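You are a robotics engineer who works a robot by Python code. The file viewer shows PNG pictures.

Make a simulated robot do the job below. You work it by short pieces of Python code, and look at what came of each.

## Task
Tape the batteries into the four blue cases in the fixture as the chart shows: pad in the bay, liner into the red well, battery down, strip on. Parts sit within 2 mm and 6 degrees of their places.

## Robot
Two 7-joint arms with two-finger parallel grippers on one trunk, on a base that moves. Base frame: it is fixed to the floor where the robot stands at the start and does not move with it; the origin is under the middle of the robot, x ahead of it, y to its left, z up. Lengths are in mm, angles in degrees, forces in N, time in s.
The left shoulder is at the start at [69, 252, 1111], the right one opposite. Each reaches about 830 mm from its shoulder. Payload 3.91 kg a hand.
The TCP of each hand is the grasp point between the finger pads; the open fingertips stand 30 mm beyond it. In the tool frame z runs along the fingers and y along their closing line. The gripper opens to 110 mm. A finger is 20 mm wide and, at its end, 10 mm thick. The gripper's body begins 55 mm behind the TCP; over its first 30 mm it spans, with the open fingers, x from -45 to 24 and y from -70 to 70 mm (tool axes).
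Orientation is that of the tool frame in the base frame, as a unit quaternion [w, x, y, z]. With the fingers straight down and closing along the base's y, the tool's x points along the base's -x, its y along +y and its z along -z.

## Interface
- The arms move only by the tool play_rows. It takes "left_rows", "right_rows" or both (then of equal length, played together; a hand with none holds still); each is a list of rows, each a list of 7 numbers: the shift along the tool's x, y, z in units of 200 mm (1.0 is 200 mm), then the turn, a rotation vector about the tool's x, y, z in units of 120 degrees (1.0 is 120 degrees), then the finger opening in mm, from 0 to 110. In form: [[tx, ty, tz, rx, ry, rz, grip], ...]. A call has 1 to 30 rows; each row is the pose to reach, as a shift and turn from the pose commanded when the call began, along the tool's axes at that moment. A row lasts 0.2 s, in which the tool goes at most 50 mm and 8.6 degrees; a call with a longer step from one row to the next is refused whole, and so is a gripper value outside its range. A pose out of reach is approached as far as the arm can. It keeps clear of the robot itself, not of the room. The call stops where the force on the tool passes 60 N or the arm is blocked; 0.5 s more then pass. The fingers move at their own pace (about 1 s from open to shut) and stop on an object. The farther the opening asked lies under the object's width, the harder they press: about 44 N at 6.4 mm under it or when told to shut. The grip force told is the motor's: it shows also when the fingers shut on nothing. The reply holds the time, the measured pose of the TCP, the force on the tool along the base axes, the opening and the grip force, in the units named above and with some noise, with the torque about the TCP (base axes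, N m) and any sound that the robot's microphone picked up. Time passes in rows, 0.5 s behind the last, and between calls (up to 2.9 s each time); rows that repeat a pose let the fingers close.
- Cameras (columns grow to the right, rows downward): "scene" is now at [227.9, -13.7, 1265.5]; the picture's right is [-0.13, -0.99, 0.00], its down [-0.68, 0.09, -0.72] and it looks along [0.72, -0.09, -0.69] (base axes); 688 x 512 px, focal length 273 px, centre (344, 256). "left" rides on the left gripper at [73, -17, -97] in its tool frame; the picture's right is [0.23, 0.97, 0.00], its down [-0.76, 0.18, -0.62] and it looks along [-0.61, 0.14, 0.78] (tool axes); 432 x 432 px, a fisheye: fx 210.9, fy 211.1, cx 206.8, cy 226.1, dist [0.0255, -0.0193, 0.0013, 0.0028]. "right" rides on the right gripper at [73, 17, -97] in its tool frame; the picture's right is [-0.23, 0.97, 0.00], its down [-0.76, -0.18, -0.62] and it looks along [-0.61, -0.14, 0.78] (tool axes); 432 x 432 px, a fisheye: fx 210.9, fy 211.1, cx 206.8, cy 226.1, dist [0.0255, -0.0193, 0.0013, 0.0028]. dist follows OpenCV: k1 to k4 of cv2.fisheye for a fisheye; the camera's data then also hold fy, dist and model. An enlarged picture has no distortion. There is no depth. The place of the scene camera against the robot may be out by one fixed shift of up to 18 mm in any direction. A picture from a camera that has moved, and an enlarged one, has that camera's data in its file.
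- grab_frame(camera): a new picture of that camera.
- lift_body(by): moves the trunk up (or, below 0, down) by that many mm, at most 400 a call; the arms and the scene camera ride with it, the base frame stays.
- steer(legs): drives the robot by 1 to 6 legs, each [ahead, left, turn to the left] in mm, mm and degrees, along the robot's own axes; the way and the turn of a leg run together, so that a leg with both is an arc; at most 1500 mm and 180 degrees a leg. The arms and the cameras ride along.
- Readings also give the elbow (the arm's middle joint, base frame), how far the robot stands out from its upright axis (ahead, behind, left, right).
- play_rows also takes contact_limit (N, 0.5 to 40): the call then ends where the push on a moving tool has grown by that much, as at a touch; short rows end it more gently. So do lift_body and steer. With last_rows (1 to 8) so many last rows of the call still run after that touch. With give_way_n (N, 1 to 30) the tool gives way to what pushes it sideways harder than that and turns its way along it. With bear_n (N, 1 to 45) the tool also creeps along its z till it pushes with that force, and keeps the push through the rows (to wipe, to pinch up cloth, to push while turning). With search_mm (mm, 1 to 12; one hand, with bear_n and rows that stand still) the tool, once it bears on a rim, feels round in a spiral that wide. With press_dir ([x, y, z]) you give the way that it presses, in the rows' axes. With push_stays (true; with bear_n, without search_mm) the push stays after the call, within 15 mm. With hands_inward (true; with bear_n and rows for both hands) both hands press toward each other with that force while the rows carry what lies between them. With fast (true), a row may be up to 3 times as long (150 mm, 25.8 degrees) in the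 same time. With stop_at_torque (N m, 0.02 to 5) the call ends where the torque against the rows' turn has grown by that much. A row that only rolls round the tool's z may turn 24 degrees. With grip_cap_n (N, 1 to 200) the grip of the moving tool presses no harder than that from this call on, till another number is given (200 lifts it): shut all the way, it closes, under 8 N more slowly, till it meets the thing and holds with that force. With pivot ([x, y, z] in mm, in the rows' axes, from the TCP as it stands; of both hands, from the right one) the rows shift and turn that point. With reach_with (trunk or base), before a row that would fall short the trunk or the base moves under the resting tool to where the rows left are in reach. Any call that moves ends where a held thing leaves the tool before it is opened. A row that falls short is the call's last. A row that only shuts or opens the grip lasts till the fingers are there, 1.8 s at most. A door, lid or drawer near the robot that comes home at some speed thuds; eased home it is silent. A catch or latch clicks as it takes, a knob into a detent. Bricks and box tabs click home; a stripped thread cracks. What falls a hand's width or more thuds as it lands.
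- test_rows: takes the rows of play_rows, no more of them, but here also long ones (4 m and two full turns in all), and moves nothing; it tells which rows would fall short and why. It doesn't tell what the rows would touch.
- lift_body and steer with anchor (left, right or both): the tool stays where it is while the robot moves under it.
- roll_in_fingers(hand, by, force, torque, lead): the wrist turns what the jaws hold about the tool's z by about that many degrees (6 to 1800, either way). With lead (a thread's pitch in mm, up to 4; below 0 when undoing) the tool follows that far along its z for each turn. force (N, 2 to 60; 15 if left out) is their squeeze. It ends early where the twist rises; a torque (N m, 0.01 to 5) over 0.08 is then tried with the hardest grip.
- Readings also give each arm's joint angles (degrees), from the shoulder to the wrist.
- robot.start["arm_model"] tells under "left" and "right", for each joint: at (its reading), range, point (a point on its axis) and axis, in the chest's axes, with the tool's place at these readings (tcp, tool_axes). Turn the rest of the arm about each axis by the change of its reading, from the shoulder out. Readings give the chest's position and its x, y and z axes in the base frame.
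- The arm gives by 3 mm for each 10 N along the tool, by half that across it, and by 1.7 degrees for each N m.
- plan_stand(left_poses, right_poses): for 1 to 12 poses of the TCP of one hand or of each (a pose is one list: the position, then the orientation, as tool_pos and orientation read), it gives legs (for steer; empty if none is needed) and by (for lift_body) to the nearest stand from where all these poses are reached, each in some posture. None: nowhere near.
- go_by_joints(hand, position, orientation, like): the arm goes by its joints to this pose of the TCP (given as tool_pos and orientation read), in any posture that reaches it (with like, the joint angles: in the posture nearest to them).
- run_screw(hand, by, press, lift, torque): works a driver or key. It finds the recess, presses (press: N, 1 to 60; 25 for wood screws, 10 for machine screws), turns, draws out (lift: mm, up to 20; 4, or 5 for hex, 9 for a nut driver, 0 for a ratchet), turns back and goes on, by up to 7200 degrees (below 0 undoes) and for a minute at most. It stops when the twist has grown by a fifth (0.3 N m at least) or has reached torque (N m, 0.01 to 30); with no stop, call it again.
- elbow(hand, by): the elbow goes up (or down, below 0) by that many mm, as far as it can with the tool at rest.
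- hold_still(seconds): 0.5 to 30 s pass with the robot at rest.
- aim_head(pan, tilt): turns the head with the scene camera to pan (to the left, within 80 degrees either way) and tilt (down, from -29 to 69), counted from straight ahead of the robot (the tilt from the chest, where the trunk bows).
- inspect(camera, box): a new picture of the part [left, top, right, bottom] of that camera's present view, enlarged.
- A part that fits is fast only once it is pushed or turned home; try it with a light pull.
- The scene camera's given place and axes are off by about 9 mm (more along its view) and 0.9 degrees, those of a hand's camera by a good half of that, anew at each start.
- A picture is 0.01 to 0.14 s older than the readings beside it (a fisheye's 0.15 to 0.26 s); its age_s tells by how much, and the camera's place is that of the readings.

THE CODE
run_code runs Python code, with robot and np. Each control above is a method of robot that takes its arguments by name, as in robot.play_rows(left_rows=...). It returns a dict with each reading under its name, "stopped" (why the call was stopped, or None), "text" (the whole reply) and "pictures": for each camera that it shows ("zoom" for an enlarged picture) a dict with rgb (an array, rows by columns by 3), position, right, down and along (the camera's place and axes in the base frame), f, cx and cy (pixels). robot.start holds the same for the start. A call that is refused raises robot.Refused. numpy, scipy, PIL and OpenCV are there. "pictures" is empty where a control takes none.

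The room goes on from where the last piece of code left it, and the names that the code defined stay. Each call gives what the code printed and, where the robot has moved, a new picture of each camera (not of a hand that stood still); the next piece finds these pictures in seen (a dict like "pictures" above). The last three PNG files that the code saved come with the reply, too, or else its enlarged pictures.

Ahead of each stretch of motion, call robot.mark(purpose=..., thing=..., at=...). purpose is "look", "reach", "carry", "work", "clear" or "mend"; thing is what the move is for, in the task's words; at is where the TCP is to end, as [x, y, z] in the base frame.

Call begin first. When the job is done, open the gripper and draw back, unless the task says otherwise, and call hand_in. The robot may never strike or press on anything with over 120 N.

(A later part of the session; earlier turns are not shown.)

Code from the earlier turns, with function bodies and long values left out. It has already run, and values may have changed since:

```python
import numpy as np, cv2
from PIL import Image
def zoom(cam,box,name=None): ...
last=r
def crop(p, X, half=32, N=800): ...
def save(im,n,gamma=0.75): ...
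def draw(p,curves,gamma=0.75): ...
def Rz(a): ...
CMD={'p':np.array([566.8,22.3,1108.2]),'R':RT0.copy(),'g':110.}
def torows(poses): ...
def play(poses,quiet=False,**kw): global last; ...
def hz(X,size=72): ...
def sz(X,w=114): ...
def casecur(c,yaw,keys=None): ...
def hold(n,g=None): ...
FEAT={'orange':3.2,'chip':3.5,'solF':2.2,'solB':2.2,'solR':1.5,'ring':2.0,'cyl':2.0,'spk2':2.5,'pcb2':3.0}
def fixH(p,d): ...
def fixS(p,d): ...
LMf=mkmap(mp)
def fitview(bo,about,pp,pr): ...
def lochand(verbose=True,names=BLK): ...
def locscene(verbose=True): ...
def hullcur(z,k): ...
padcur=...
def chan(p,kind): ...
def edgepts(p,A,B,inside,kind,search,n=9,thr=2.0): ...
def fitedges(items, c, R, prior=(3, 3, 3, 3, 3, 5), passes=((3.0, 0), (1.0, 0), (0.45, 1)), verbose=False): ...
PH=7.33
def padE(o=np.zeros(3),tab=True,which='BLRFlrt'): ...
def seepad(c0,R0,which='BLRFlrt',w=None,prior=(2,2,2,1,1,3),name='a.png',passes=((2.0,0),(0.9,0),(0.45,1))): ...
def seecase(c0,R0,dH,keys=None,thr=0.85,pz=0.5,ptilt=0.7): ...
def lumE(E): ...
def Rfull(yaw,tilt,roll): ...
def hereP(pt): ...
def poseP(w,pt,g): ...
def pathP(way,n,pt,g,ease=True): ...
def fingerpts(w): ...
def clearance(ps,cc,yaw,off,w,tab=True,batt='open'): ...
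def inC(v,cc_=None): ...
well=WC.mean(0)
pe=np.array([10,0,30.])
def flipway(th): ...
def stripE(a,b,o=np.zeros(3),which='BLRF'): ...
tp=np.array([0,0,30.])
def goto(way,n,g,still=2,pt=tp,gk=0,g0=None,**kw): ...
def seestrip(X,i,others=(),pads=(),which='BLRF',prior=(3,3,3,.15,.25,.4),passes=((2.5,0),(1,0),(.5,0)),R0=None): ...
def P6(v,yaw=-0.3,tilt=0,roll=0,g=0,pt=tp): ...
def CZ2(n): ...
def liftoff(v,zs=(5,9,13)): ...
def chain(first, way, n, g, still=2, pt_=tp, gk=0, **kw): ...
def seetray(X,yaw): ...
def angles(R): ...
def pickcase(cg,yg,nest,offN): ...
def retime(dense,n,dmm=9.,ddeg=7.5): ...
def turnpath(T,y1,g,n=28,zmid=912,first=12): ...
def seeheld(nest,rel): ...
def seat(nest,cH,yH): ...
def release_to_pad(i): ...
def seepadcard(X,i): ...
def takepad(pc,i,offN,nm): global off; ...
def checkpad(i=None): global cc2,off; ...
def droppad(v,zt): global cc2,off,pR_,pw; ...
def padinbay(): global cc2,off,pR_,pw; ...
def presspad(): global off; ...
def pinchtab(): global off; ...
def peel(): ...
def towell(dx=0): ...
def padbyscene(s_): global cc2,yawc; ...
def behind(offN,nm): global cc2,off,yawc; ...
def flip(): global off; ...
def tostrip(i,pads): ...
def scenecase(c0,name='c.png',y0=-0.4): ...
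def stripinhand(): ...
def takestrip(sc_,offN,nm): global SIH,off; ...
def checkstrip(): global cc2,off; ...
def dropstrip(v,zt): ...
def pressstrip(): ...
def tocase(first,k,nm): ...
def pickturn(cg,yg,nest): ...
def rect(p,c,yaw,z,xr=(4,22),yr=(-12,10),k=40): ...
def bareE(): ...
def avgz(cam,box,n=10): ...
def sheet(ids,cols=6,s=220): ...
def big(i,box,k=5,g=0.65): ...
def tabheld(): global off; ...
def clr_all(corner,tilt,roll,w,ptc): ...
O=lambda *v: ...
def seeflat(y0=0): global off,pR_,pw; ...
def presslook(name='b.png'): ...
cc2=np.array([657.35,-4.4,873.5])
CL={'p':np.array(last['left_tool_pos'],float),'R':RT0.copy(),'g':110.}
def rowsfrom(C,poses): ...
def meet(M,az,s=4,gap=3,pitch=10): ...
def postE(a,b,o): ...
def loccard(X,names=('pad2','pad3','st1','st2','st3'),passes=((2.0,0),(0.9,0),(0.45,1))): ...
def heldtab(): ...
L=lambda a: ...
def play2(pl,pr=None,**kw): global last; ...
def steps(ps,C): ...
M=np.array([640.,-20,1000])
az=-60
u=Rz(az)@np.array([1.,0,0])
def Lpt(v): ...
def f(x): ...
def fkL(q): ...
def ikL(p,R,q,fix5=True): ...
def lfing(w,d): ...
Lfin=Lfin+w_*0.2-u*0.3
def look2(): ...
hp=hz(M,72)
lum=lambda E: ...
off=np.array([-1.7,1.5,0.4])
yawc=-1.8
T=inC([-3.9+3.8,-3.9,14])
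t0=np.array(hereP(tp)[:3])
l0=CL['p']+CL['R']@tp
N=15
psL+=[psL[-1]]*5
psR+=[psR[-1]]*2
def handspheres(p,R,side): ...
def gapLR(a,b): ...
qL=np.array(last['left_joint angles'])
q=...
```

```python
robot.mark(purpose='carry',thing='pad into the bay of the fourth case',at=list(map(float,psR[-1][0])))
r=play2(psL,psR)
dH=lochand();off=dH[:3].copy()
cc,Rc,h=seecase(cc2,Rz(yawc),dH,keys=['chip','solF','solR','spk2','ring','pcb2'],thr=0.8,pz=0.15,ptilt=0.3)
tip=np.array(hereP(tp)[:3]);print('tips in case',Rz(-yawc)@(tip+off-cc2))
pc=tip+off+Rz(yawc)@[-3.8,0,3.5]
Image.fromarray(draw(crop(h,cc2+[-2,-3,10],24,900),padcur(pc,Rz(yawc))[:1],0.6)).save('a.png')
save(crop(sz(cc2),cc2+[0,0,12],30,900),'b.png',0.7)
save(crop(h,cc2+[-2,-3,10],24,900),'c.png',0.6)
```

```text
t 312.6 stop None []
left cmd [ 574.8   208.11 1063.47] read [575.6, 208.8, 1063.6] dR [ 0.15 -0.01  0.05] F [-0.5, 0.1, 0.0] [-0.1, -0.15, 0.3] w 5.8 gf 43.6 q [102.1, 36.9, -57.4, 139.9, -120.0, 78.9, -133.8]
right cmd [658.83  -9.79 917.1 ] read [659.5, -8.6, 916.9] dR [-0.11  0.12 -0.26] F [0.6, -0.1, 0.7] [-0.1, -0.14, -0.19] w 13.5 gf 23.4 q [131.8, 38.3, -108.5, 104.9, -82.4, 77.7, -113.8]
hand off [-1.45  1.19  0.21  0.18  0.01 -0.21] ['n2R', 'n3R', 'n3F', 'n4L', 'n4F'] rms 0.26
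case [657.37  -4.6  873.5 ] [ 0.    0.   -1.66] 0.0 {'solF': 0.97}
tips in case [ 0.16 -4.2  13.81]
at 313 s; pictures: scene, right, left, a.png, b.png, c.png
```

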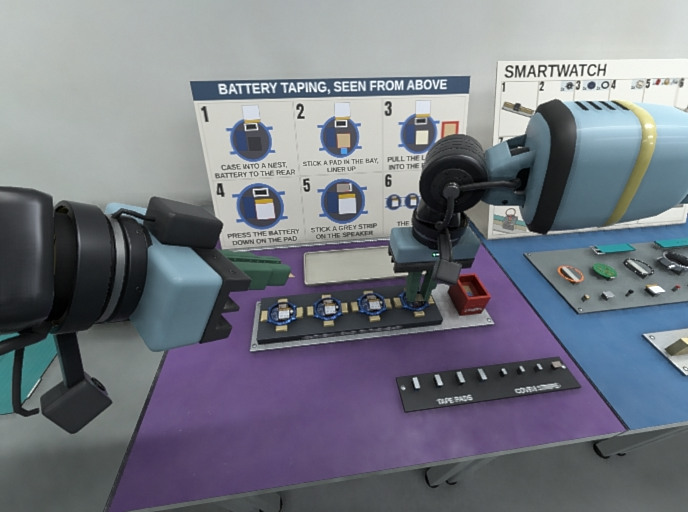

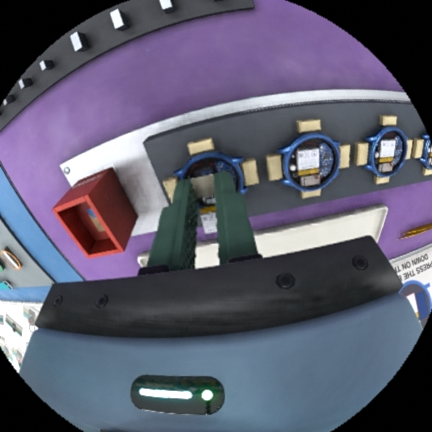

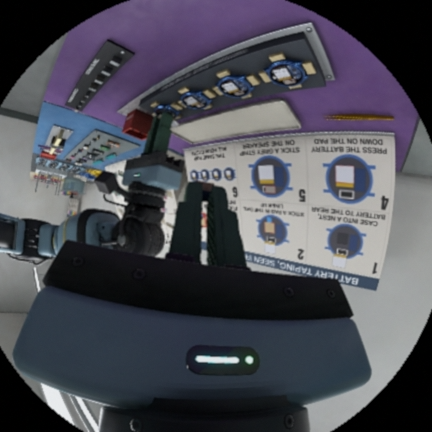

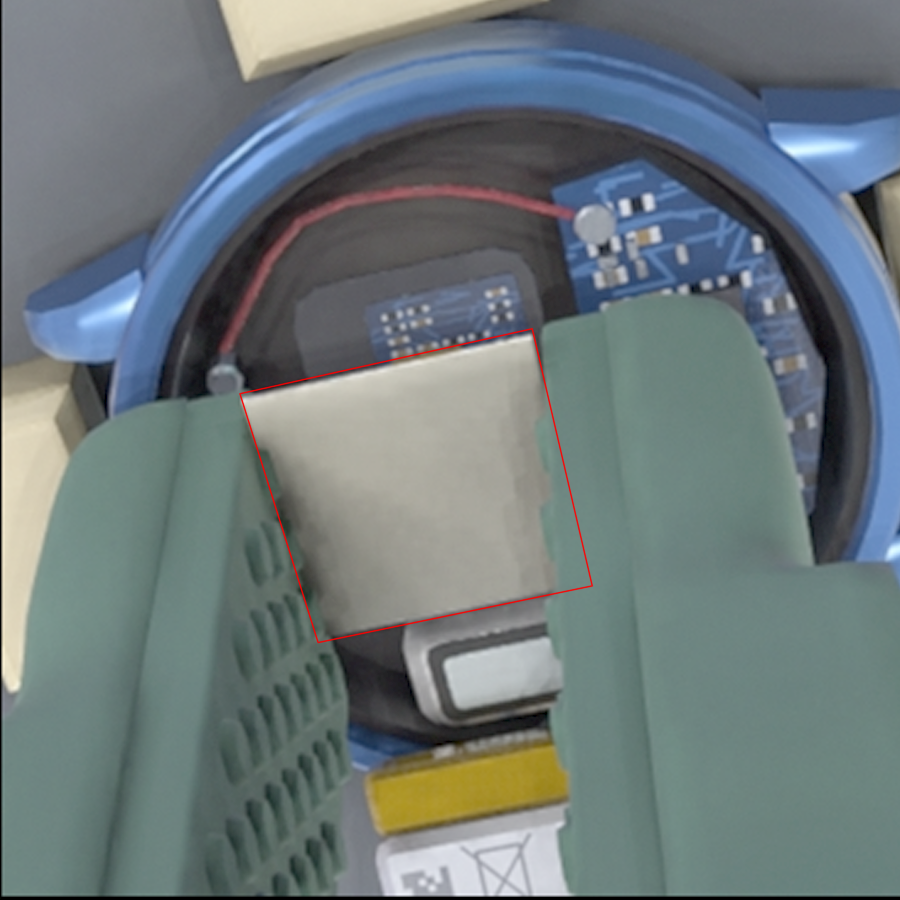

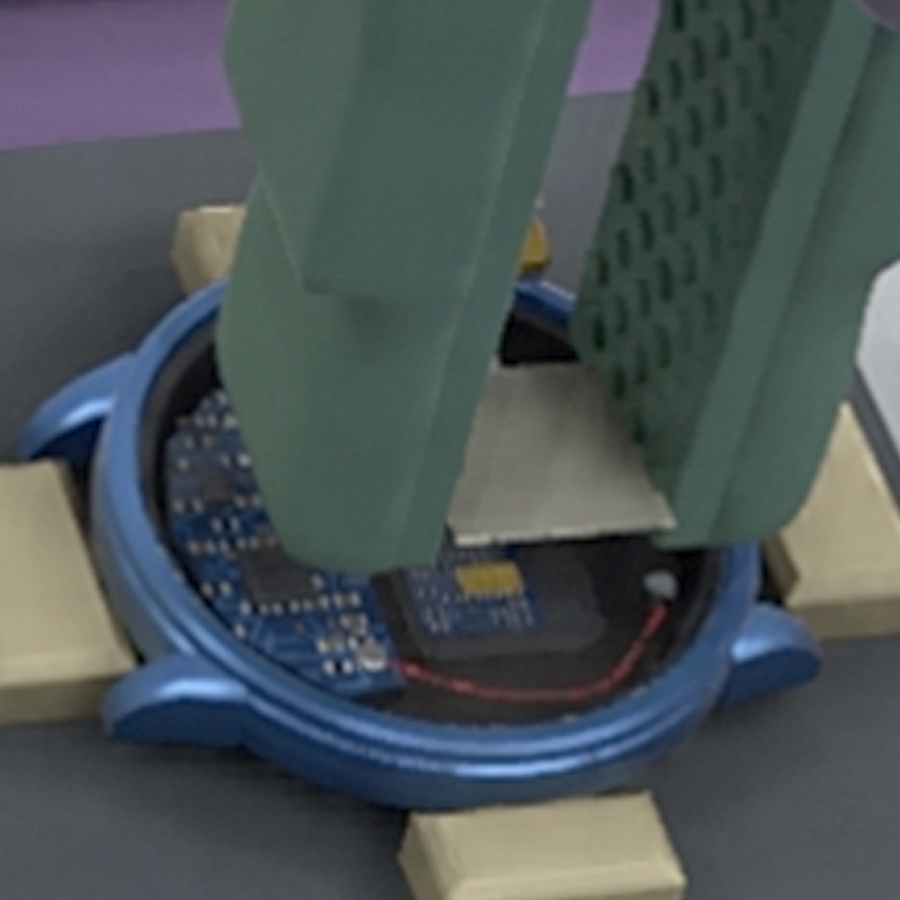

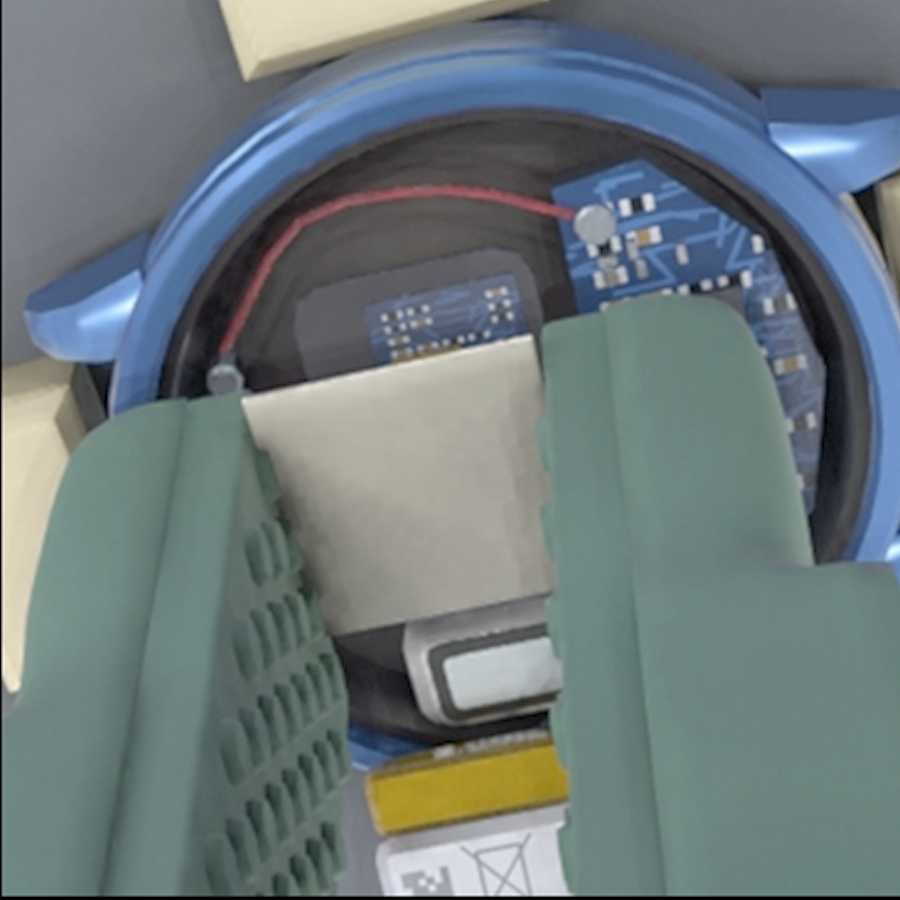

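```python
print(PH)
dS=locscene();s_=fixS(sz(cc2),dS)
print('dS',dS)
R0=Rz(yawc)
pq=fitedges([(h,lumE(padE(which='BF')))],pc,R0,prior=(3,.01,.01,.01,.01,4),passes=((1.2,0),(.8,0),(.45,1)));print(Rz(-yawc)@(pq[0]-cc2),pq[2],pq[3])
pq=fitedges([(h,lumE(padE(which='BF'))),(s_,lumE(padE(which='BF')))],pc,R0,prior=(3,.01,2,.01,4,4),passes=((1.2,0),(.8,0),(.45,1)));print(Rz(-yawc)@(pq[0]-cc2),pq[2],pq[3])
Image.fromarray(draw(crop(s_,cc2+[-2,-3,10],24,900),padcur(pq[0],pq[1])[:1]+casecur(cc2,yawc,list(FEAT)),0.6)).save('b.png')
Image.fromarray(draw(crop(h,cc2+[-2,-3,10],24,900),padcur(pq[0],pq[1])[:1]+casecur(cc2,yawc,list(FEAT)),0.6)).save('a.png')
```

```text
7.33
scene off [-1.08  0.55  2.61 -0.1  -0.01  0.02] 10 rms 0.48
dS [-1.08  0.55  2.61 -0.1  -0.01  0.02]
[-3.45 -4.2  17.31] [ 0.    0.   -1.91] (18, 0.169)
[-3.86 -4.21 17.87] [-0.09  3.06 -1.55] (32, 0.026)
at 313 s; pictures: b.png, a.png
```

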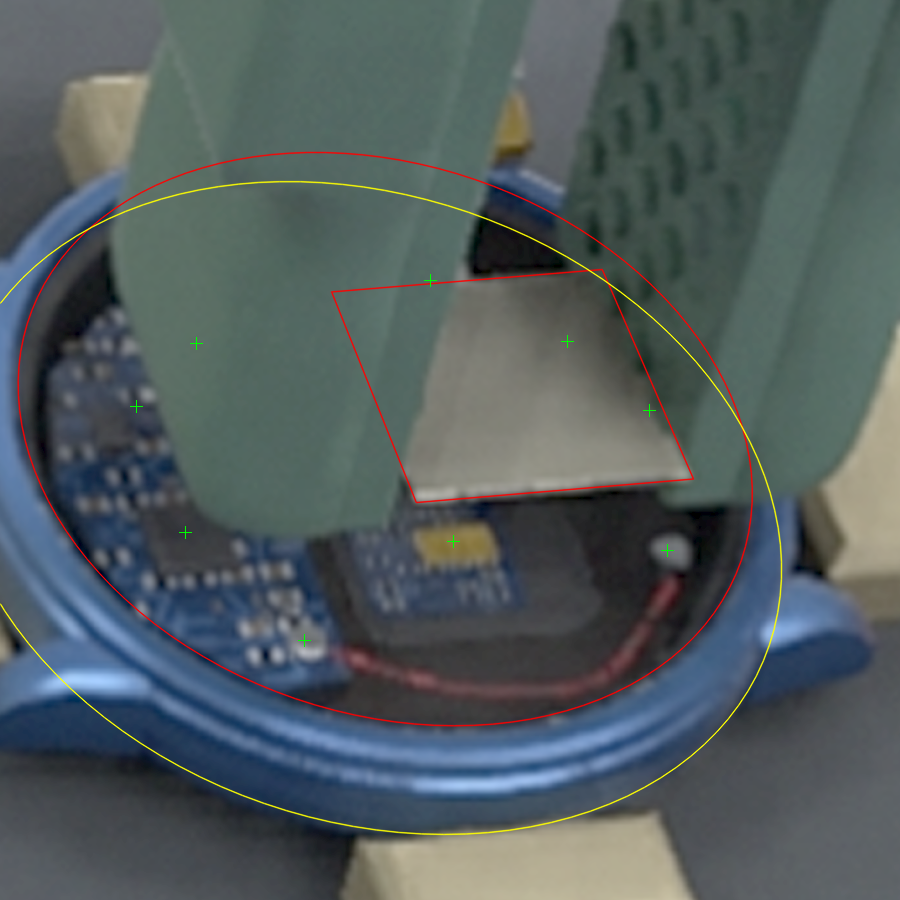

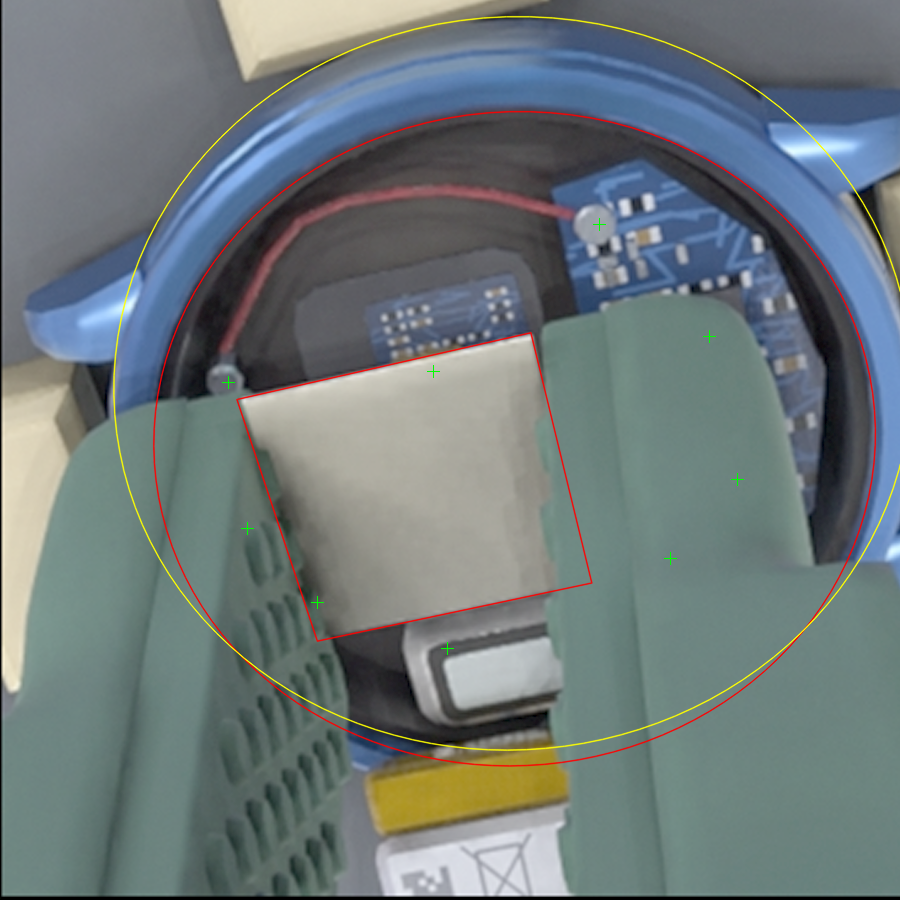

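```python
tip=np.array(hereP(tp)[:3]);T=tip+[-0.15,0.25,9.85-13.81]
r=play([P6(T+[0,0,dz],yawc) for dz in(2,0.6,0,0,0)])
dH=lochand();off=dH[:3].copy();h=fixH(hz(cc2+[0,0,6],80),dH)
tip=np.array(hereP(tp)[:3]);print('tips in case',Rz(-yawc)@(tip+off-cc2))
pc=tip+off+Rz(yawc)@[-3.8,0,3.8]
dS=locscene();s_=fixS(sz(cc2),dS)
pq=fitedges([(h,lumE(padE(which='BF'))),(s_,lumE(padE(which='BF')))],pc,R0,prior=(3,.01,2,.01,4,4),passes=((1.2,0),(.8,0),(.45,1)));print(Rz(-yawc)@(pq[0]-cc2),pq[2],pq[3])
Image.fromarray(draw(crop(s_,cc2+[-2,-3,10],24,900),padcur(pq[0],pq[1])[:1]+casecur(cc2,yawc,list(FEAT)),0.6)).save('b.png')
Image.fromarray(draw(crop(h,cc2+[-2,-3,10],24,900),padcur(pq[0],pq[1])[:1]+casecur(cc2,yawc,list(FEAT)),0.6)).save('a.png')
```

```text
t 313.7 stop None cmd [658.68  -9.54 913.14] read [659.8, -10.0, 913.0] dR [-0.11  0.12 -0.26] F [-1.0, -1.2, -0.7] T [0.02, -0.02, -0.02] w 13.5 gf 23.4 q [131.4, 38.2, -108.6, 104.9, -82.7, 77.4, -113.7] [('left_mean force', [-0.21, -0.43, -0.22]), ('right_mean force', [0.1, -0.2, 0.15])]
hand off [-1.29  1.06  0.45  0.21  0.04 -0.22] ['n2R', 'n3R', 'n3F', 'n4L', 'n4F'] rms 0.27
tips in case [ 0.17 -4.08 10.09]
scene off [-1.    0.54  2.51 -0.1  -0.01  0.02] 10 rms 0.47
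[-3.96 -4.09 14.39] [-0.1   3.31 -1.53] (32, 0.029)
at 314 s; pictures: scene, right, b.png, a.png
```

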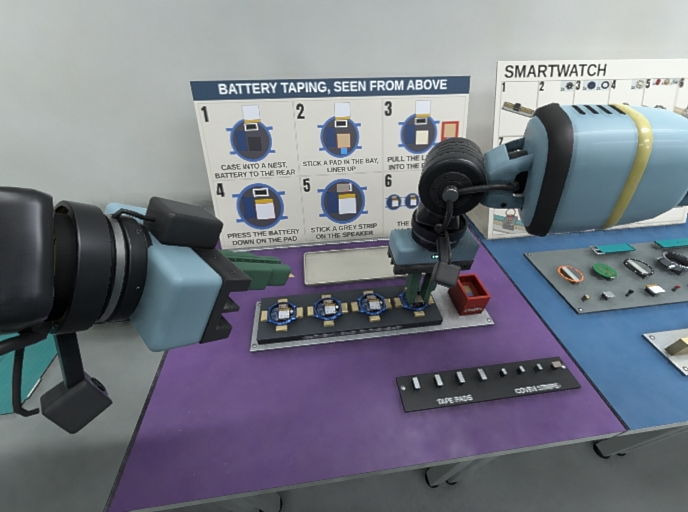

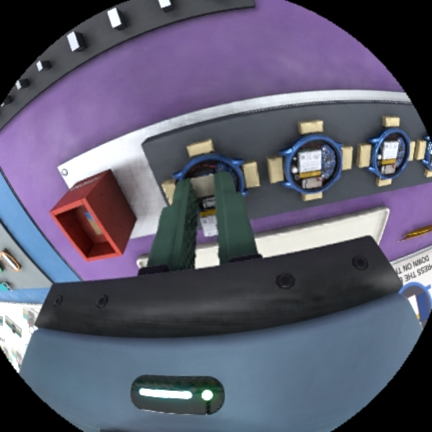

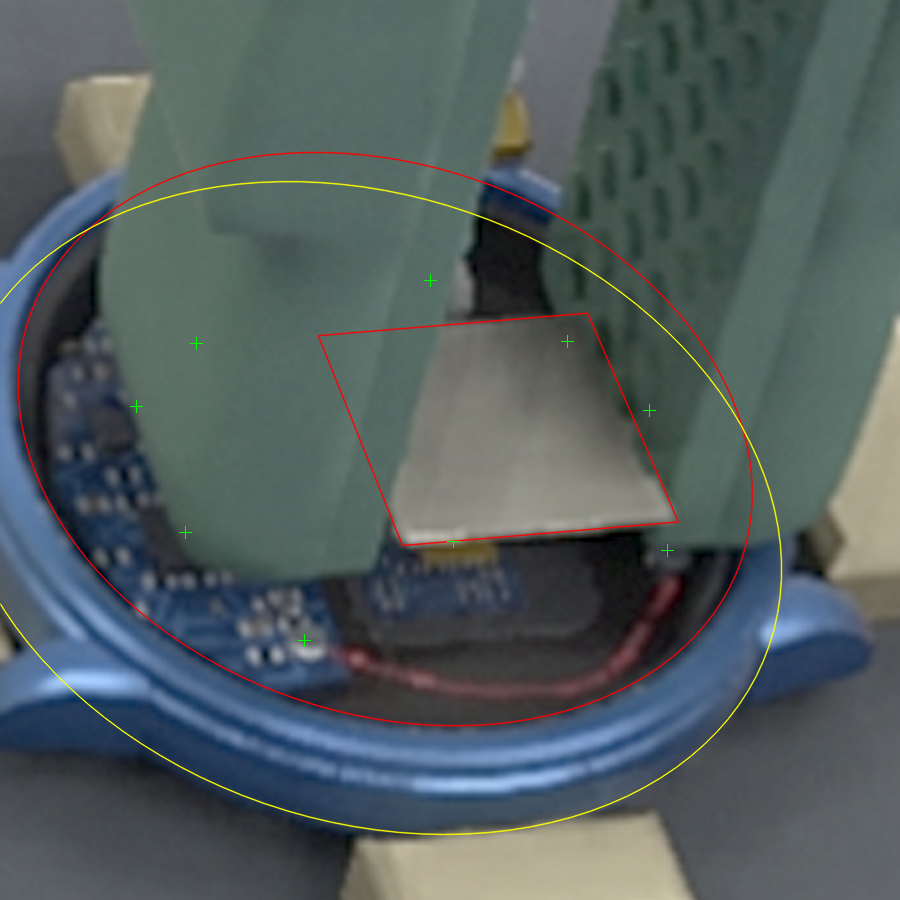

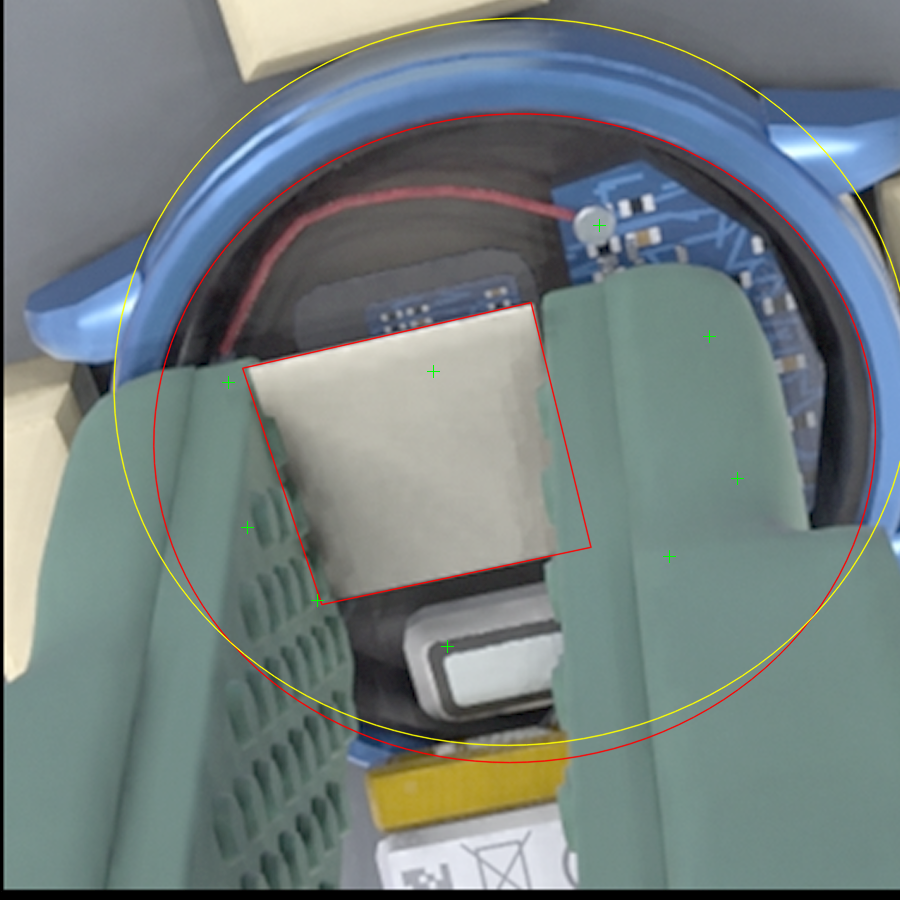

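```python
r=play(hold(3,18.5))
dH=lochand();off=dH[:3].copy();h=fixH(hz(cc2+[0,0,6],80),dH)
dS=locscene();s_=fixS(sz(cc2),dS)
pc=cc2+Rz(yawc)@[-3.9,-3.9,4.9]
pq=fitedges([(h,lumE(padE(which='BFR'))),(s_,lumE(padE(which='BFR')))],pc,R0,prior=(3,3,1,2,2,4),passes=((2,0),(.8,0),(.45,1)));print(Rz(-yawc)@(pq[0]-cc2),pq[2],pq[3])
Image.fromarray(draw(crop(s_,cc2+[-2,-3,10],24,900),padcur(pq[0],pq[1])[:1],0.6)).save('b.png')
Image.fromarray(draw(crop(h,cc2+[-2,-3,10],24,900),padcur(pq[0],pq[1])[:1],0.6)).save('a.png')
Image.fromarray(rect(h,cc2,yawc,4.9,(-16,8),(-16,8),36)).save('c.png')
```

```text
t 314.7 stop None cmd [658.68  -9.54 913.14] read [659.7, -10.0, 913.0] dR [-0.11  0.12  0.2 ] F [0.5, -0.7, -0.5] T [0.02, -0.01, 0.0] w 18.6 gf 0.0 q [131.4, 38.2, -108.6, 104.9, -82.8, 77.4, -114.2] [('left_mean force', [0.06, 0.37, -0.12]), ('right_mean force', [0.07, 0.1, 0.06])]
hand off [-1.4   1.08  0.56  0.18  0.05  0.2 ] ['n2R', 'n3R', 'n3F', 'n4L', 'n4F'] rms 0.29
scene off [-1.11  0.41  2.61 -0.08 -0.01  0.02] 10 rms 0.48
[-4.03 -3.88  5.11] [-0.97  0.11 -1.7 ] (52, 0.033)
at 315 s; pictures: scene, right, b.png, a.png, c.png
```

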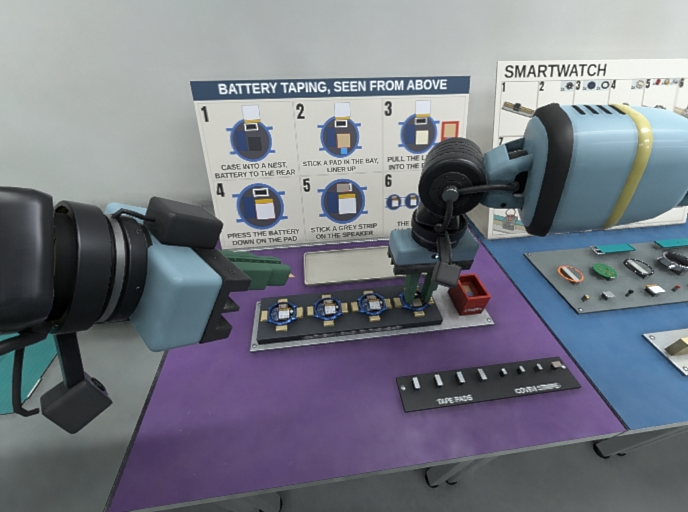

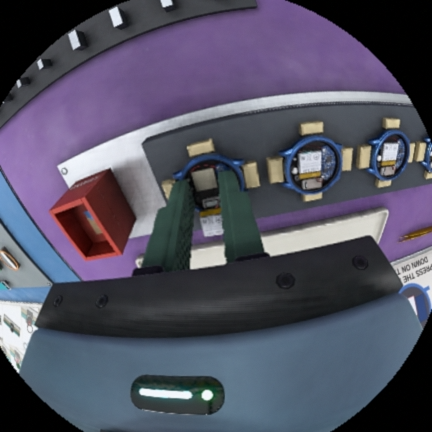

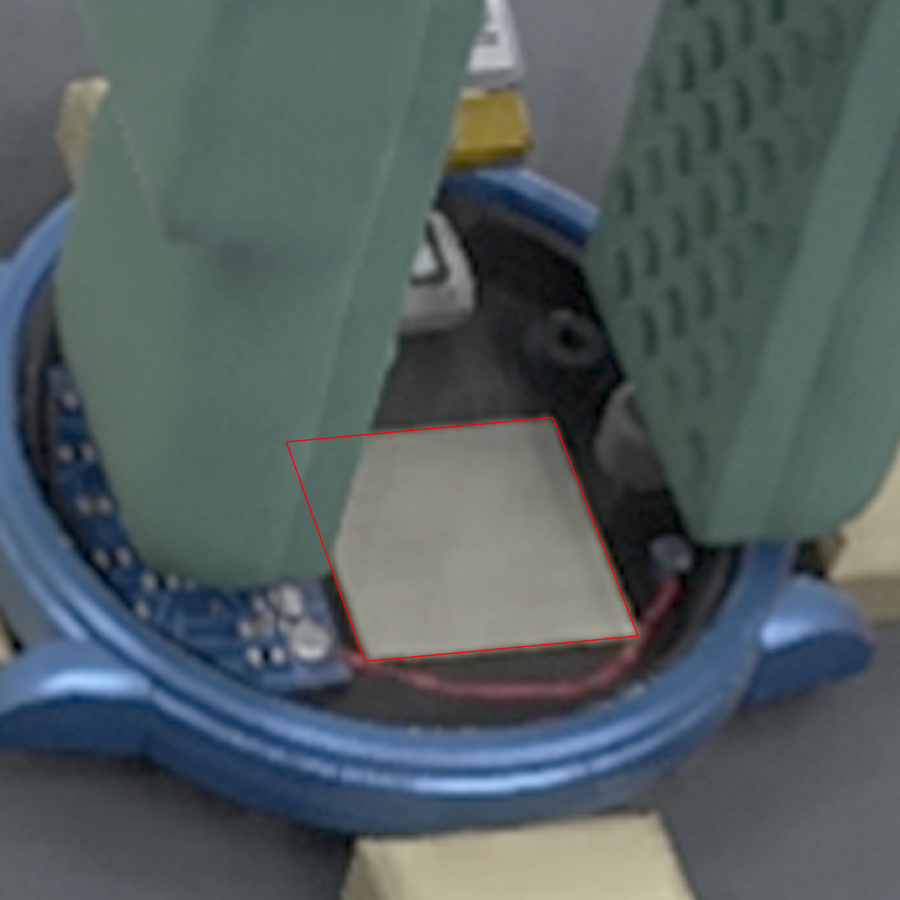

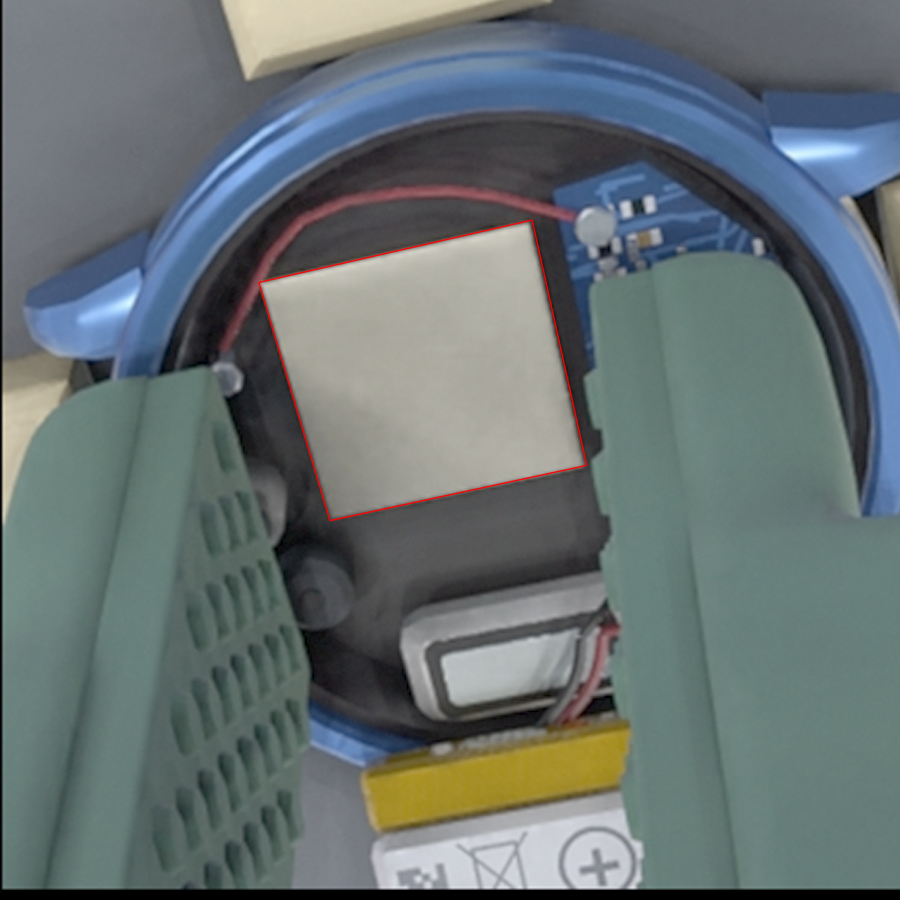

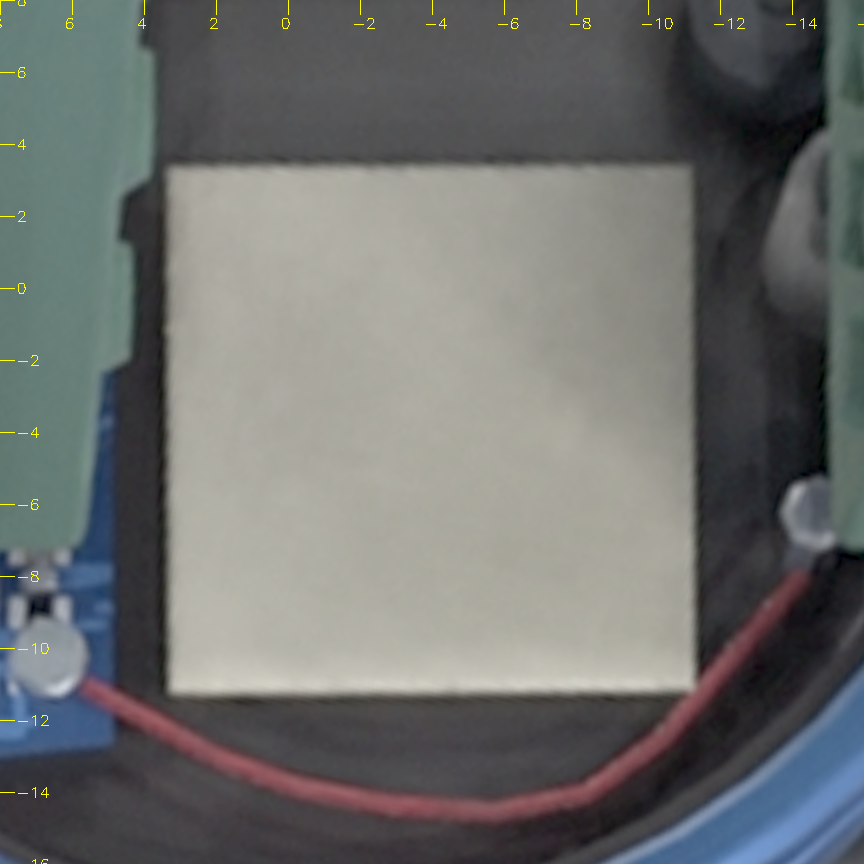

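```python
pw,pR_=pq[0],pq[1]
presspad()
```

```text
[('rim', 1.6), ('rim', 2.8), ('rim', 3.2), ('cyl', 5.8), ('floor', 6.6), ('floor', 5.7), ('floor', 3.2), ('floor', 1.0)]
t 318.2 stop None cmd [651.74  -0.46 906.43] read [652.7, 0.6, 912.4] dR [-0.32 -0.3  -0.09] F [-1.7, -0.8, 11.8] T [-0.16, 0.02, -0.04] w 18.6 gf 0.1 q [129.2, 48.6, -108.8, 122.2, -108.1, 60.7, -96.9] [('left_mean force', [-0.18, -0.08, -0.05]), ('right_mean force', [-1.0, -1.01, 12.36])]
hand off [-1.46  1.49  6.33  0.01 -0.05  0.17] ['n3R', 'n3F', 'n4F'] rms 0.38
corner in case frame [-6.38 -6.29  4.17]
at 318 s; pictures: scene, right, b.png, c.png
```

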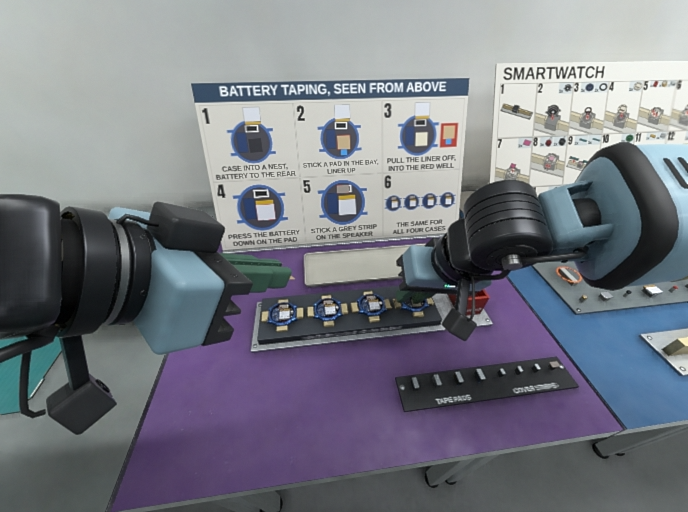

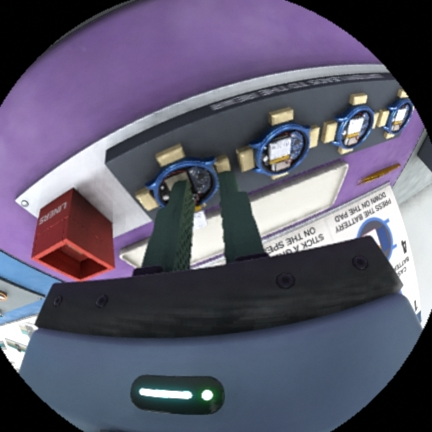

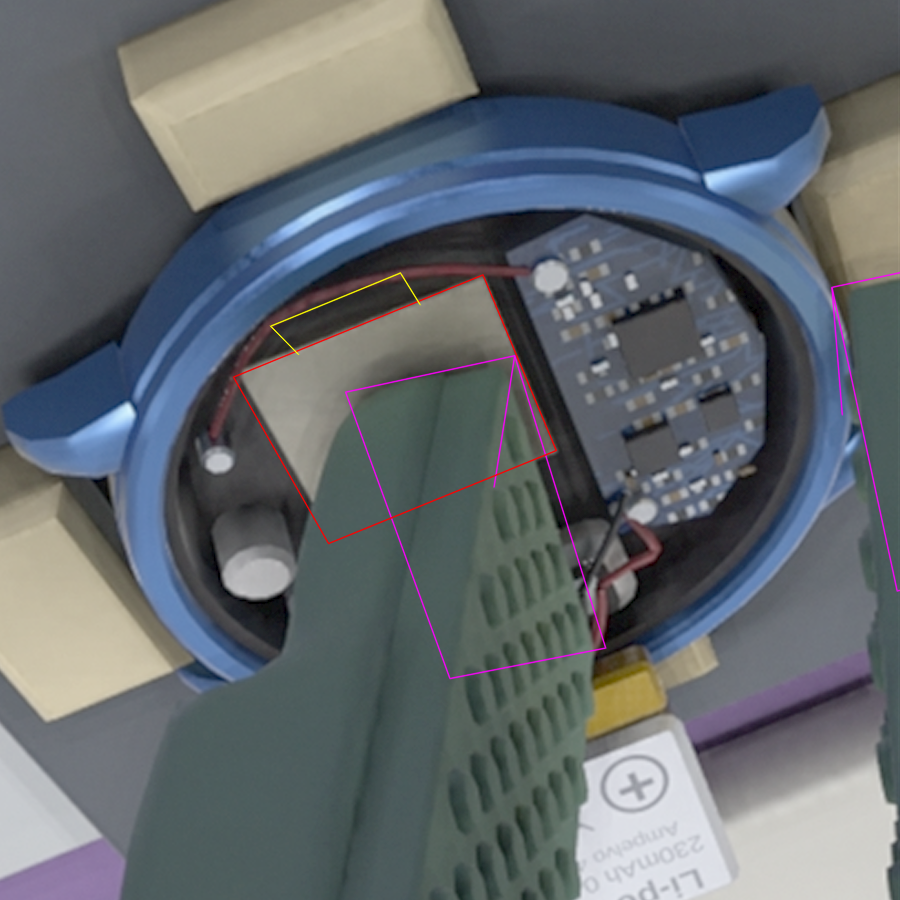

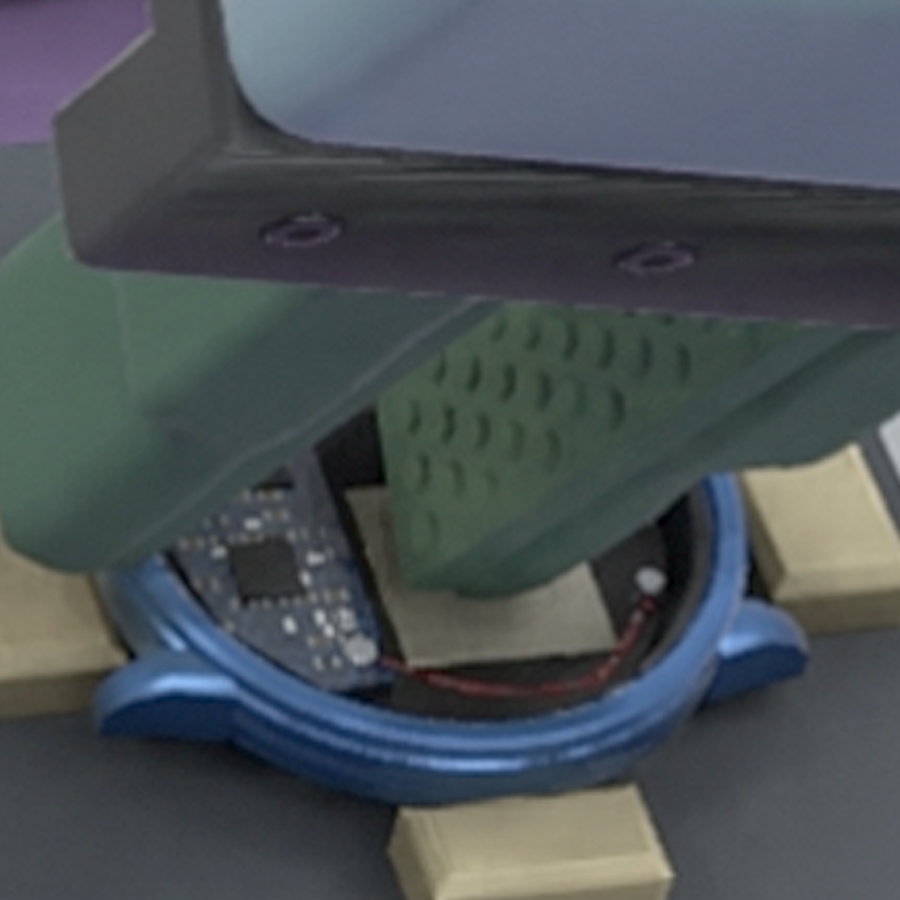

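```python
pt=np.array([10,-19.1,30.])
ps=[poseP([*inC([-6.3,-6.7,z]),yawc,-20,13],pt,18.5) for z in(1.5,4.5,8,13,16,16)]
robot.mark(purpose='clear',thing='pad in the fourth case',at=list(map(float,ps[-1][0])))
r=play(ps)
dH=lochand();h=fixH(hz(cc2+[0,0,6],80),dH)
dS=locscene();s_=fixS(sz(cc2),dS)
pq=fitedges([(h,lumE(padE(which='BFRL'))),(s_,lumE(padE(which='FRL')))],pw,R0,prior=(3,3,1,2,2,4),passes=((1.5,0),(.8,0),(.45,1)));print(Rz(-yawc)@(pq[0]-cc2),pq[2],pq[3])
Image.fromarray(draw(crop(s_,cc2+[-2,-3,10],24,800),padcur(pw,pR_)[:1],0.6)).save('b.png')
Image.fromarray(draw(crop(h,cc2+[-2,-3,10],24,800),padcur(pw,pR_)[:1],0.6)).save('a.png')
print(last['right_elbow'] if 'right_elbow' in last else [k for k in last])
print(well)
```

```text
t 319.5 stop None cmd [651.74  -0.46 924.03] read [651.7, -0.2, 924.7] dR [-0.08  0.14  0.  ] F [-0.5, 0.0, -0.7] T [0.0, 0.0, -0.01] w 18.4 gf 0.1 q [130.3, 49.0, -107.7, 122.3, -105.8, 61.7, -97.9] []
hand off [-1.57  1.2  -1.54  0.11  0.    0.11] ['n2R', 'n2F', 'n3R', 'n3F', 'n4L', 'n4R', 'n4F'] rms 0.49
scene off [-2.    0.55  5.96 -0.09  0.01  0.  ] 10 rms 0.51
[-4.15 -3.83  5.28] [ 0.12  0.51 -1.66] (61, 0.056)
[463.7, -313.5, 1155.9]
[ 658.52 -100.68  901.59]
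at 320 s; pictures: scene, right, b.png, a.png
```

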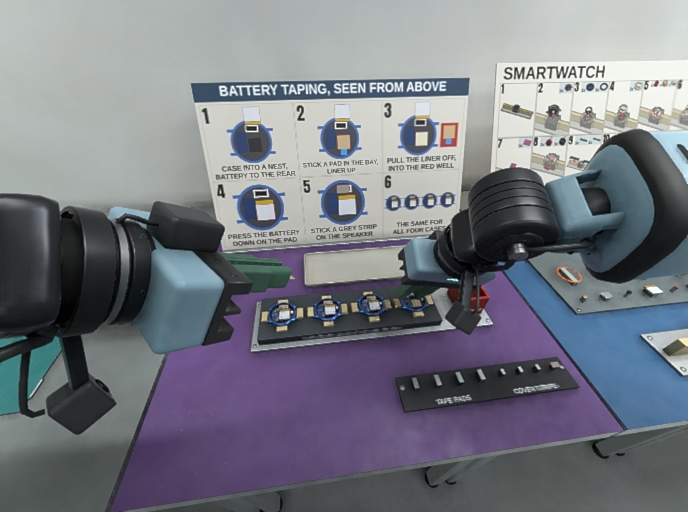

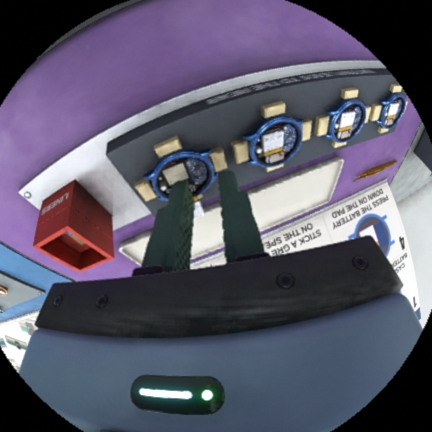

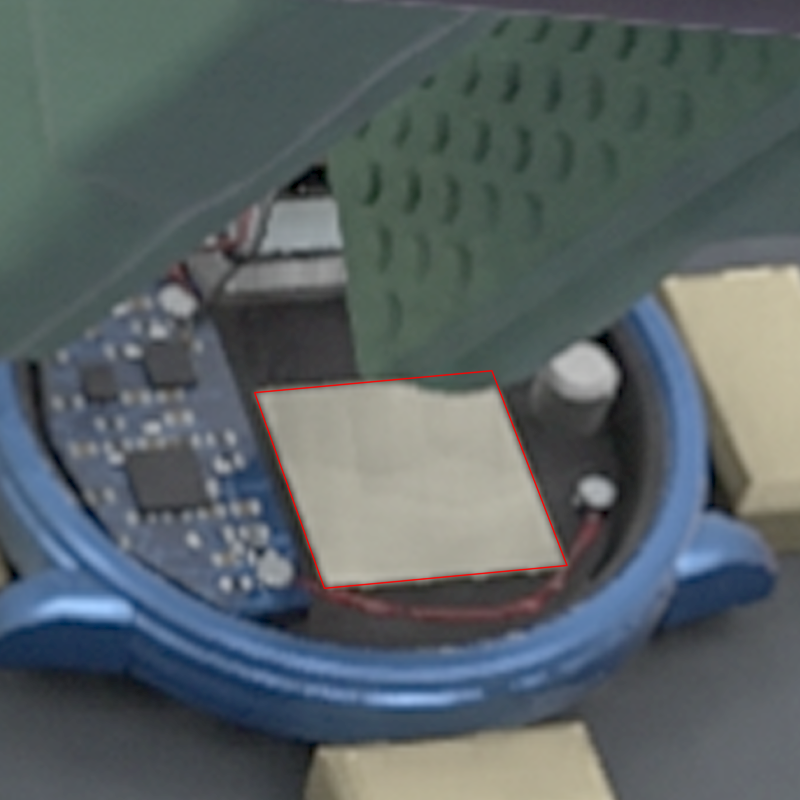

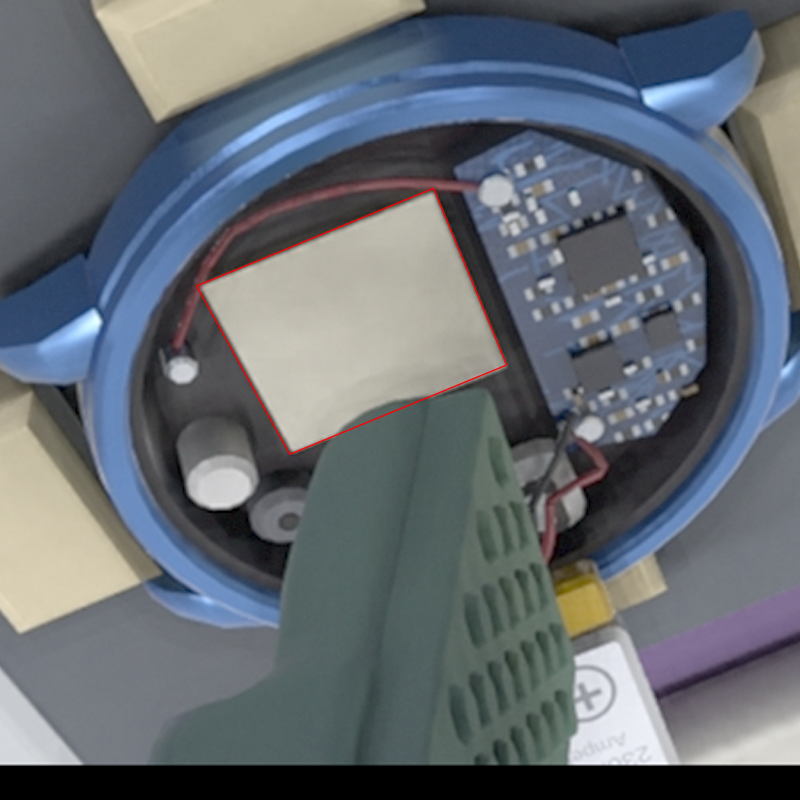

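```python
print(angles(CL['R']),Lpt(tp),last['left_elbow'],last['left_joint angles'])
for az,tl in((-50,-45),(-45,-40),(-35,-40),(-50,-30)):
    RL=Rfull(az,tl,0);d=RL[:,2];tipL=np.array([657,-100,0.])-d*np.array([6,6,0]);tipL[2]=918
    a=P6(tipL,az,tl,0,0)
    print(az,tl,np.round(a[0]),'cam',np.round(a[0]+RL@[73,-17,-97]),[ (w,gapLR(a,P6(w,yawc,tt,0,0))) for w,tt in(((740,-20,1000),15),((760,-20,1000),15),((740,-40,1030),15),((700,-200,960),0),((700,-180,940),0),((740,-120,980),0))])
    print(robot.test_rows(left_rows=rowsfrom(CL,[a]))['text'][:300])
zl=zoom('left',[168,150,240,222]);Image.fromarray((255*(zl['rgb']/255.)**0.5).astype('u1')).resize((700,700),Image.BICUBIC).save('b.png')
save(crop(sz(Lpt(tp)),Lpt(tp),30,700),'a.png',0.7)
```

```text
(np.float64(-50.0), np.float64(-52.000000000000014), np.float64(0.0)) [ 590.  190. 1045.] [501.1, 601.2, 1049.4] [101.4, 37.1, -57.7, 140.0, -120.7, 78.6, -133.9]
-50 -45 [641. -80. 939.] cam [550.   1. 956.] [((740, -20, 1000), 40), ((760, -20, 1000), 59), ((740, -40, 1030), 50), ((700, -200, 960), 73), ((700, -180, 940), 48), ((740, -120, 980), 59)]
left hand would fall short: row 1 (row 1: the arm would meet the other arm; short by 95.0 mm and 2.0 degrees; the last pose is in reach with the trunk moved by 100.0 mm; with reach_with the robot looks for a place from which the rows are in reach)
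-45 -40 [641. -84. 941.] cam [545. -12. 968.] [((740, -20, 1000), 41), ((760, -20, 1000), 61), ((740, -40, 1030), 48), ((700, -200, 960), 59), ((700, -180, 940), 34), ((740, -120, 980), 47)]
left hand would fall short: row 1 (row 1: the arm would meet the other arm; short by 106.0 mm and 5.0 degrees; the last pose is in reach with the trunk moved by 100.0 mm; with reach_with the robot looks for a place from which the rows are in reach)
-35 -40 [638. -87. 941.] cam [531. -33. 968.] [((740, -20, 1000), 55), ((760, -20, 1000), 75), ((740, -40, 1030), 60), ((700, -200, 960), 50), ((700, -180, 940), 25), ((740, -120, 980), 48)]
left hand would fall short: row 1 (row 1: the arm would meet the other arm; short by 111.0 mm and 6.0 degrees; no clear posture reaches the last pose from here; it does with the base 0.0 mm ahead and -100.0 to the left; with reach_with the robot looks for a place from which the rows are in reach)
-50 -30 [645. -86. 944.] cam [561. -12. 991.] [((740, -20, 1000), 24), ((760, -20, 1000), 44), ((740, -40, 1030), 26), ((700, -200, 960), 44), ((700, -180, 940), 18), ((740, -120, 980), 22)]
left hand would fall short: row 1 (row 1: the arm would meet the other arm; short by 114.0 mm and 7.0 degrees; no clear posture reaches the last pose from here; it does with the base -71.0 mm ahead and -71.0 to the left; with reach_with the robot looks for a place from which the rows are in reach)
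at 320 s; pictures: scene, b.png, a.png
```

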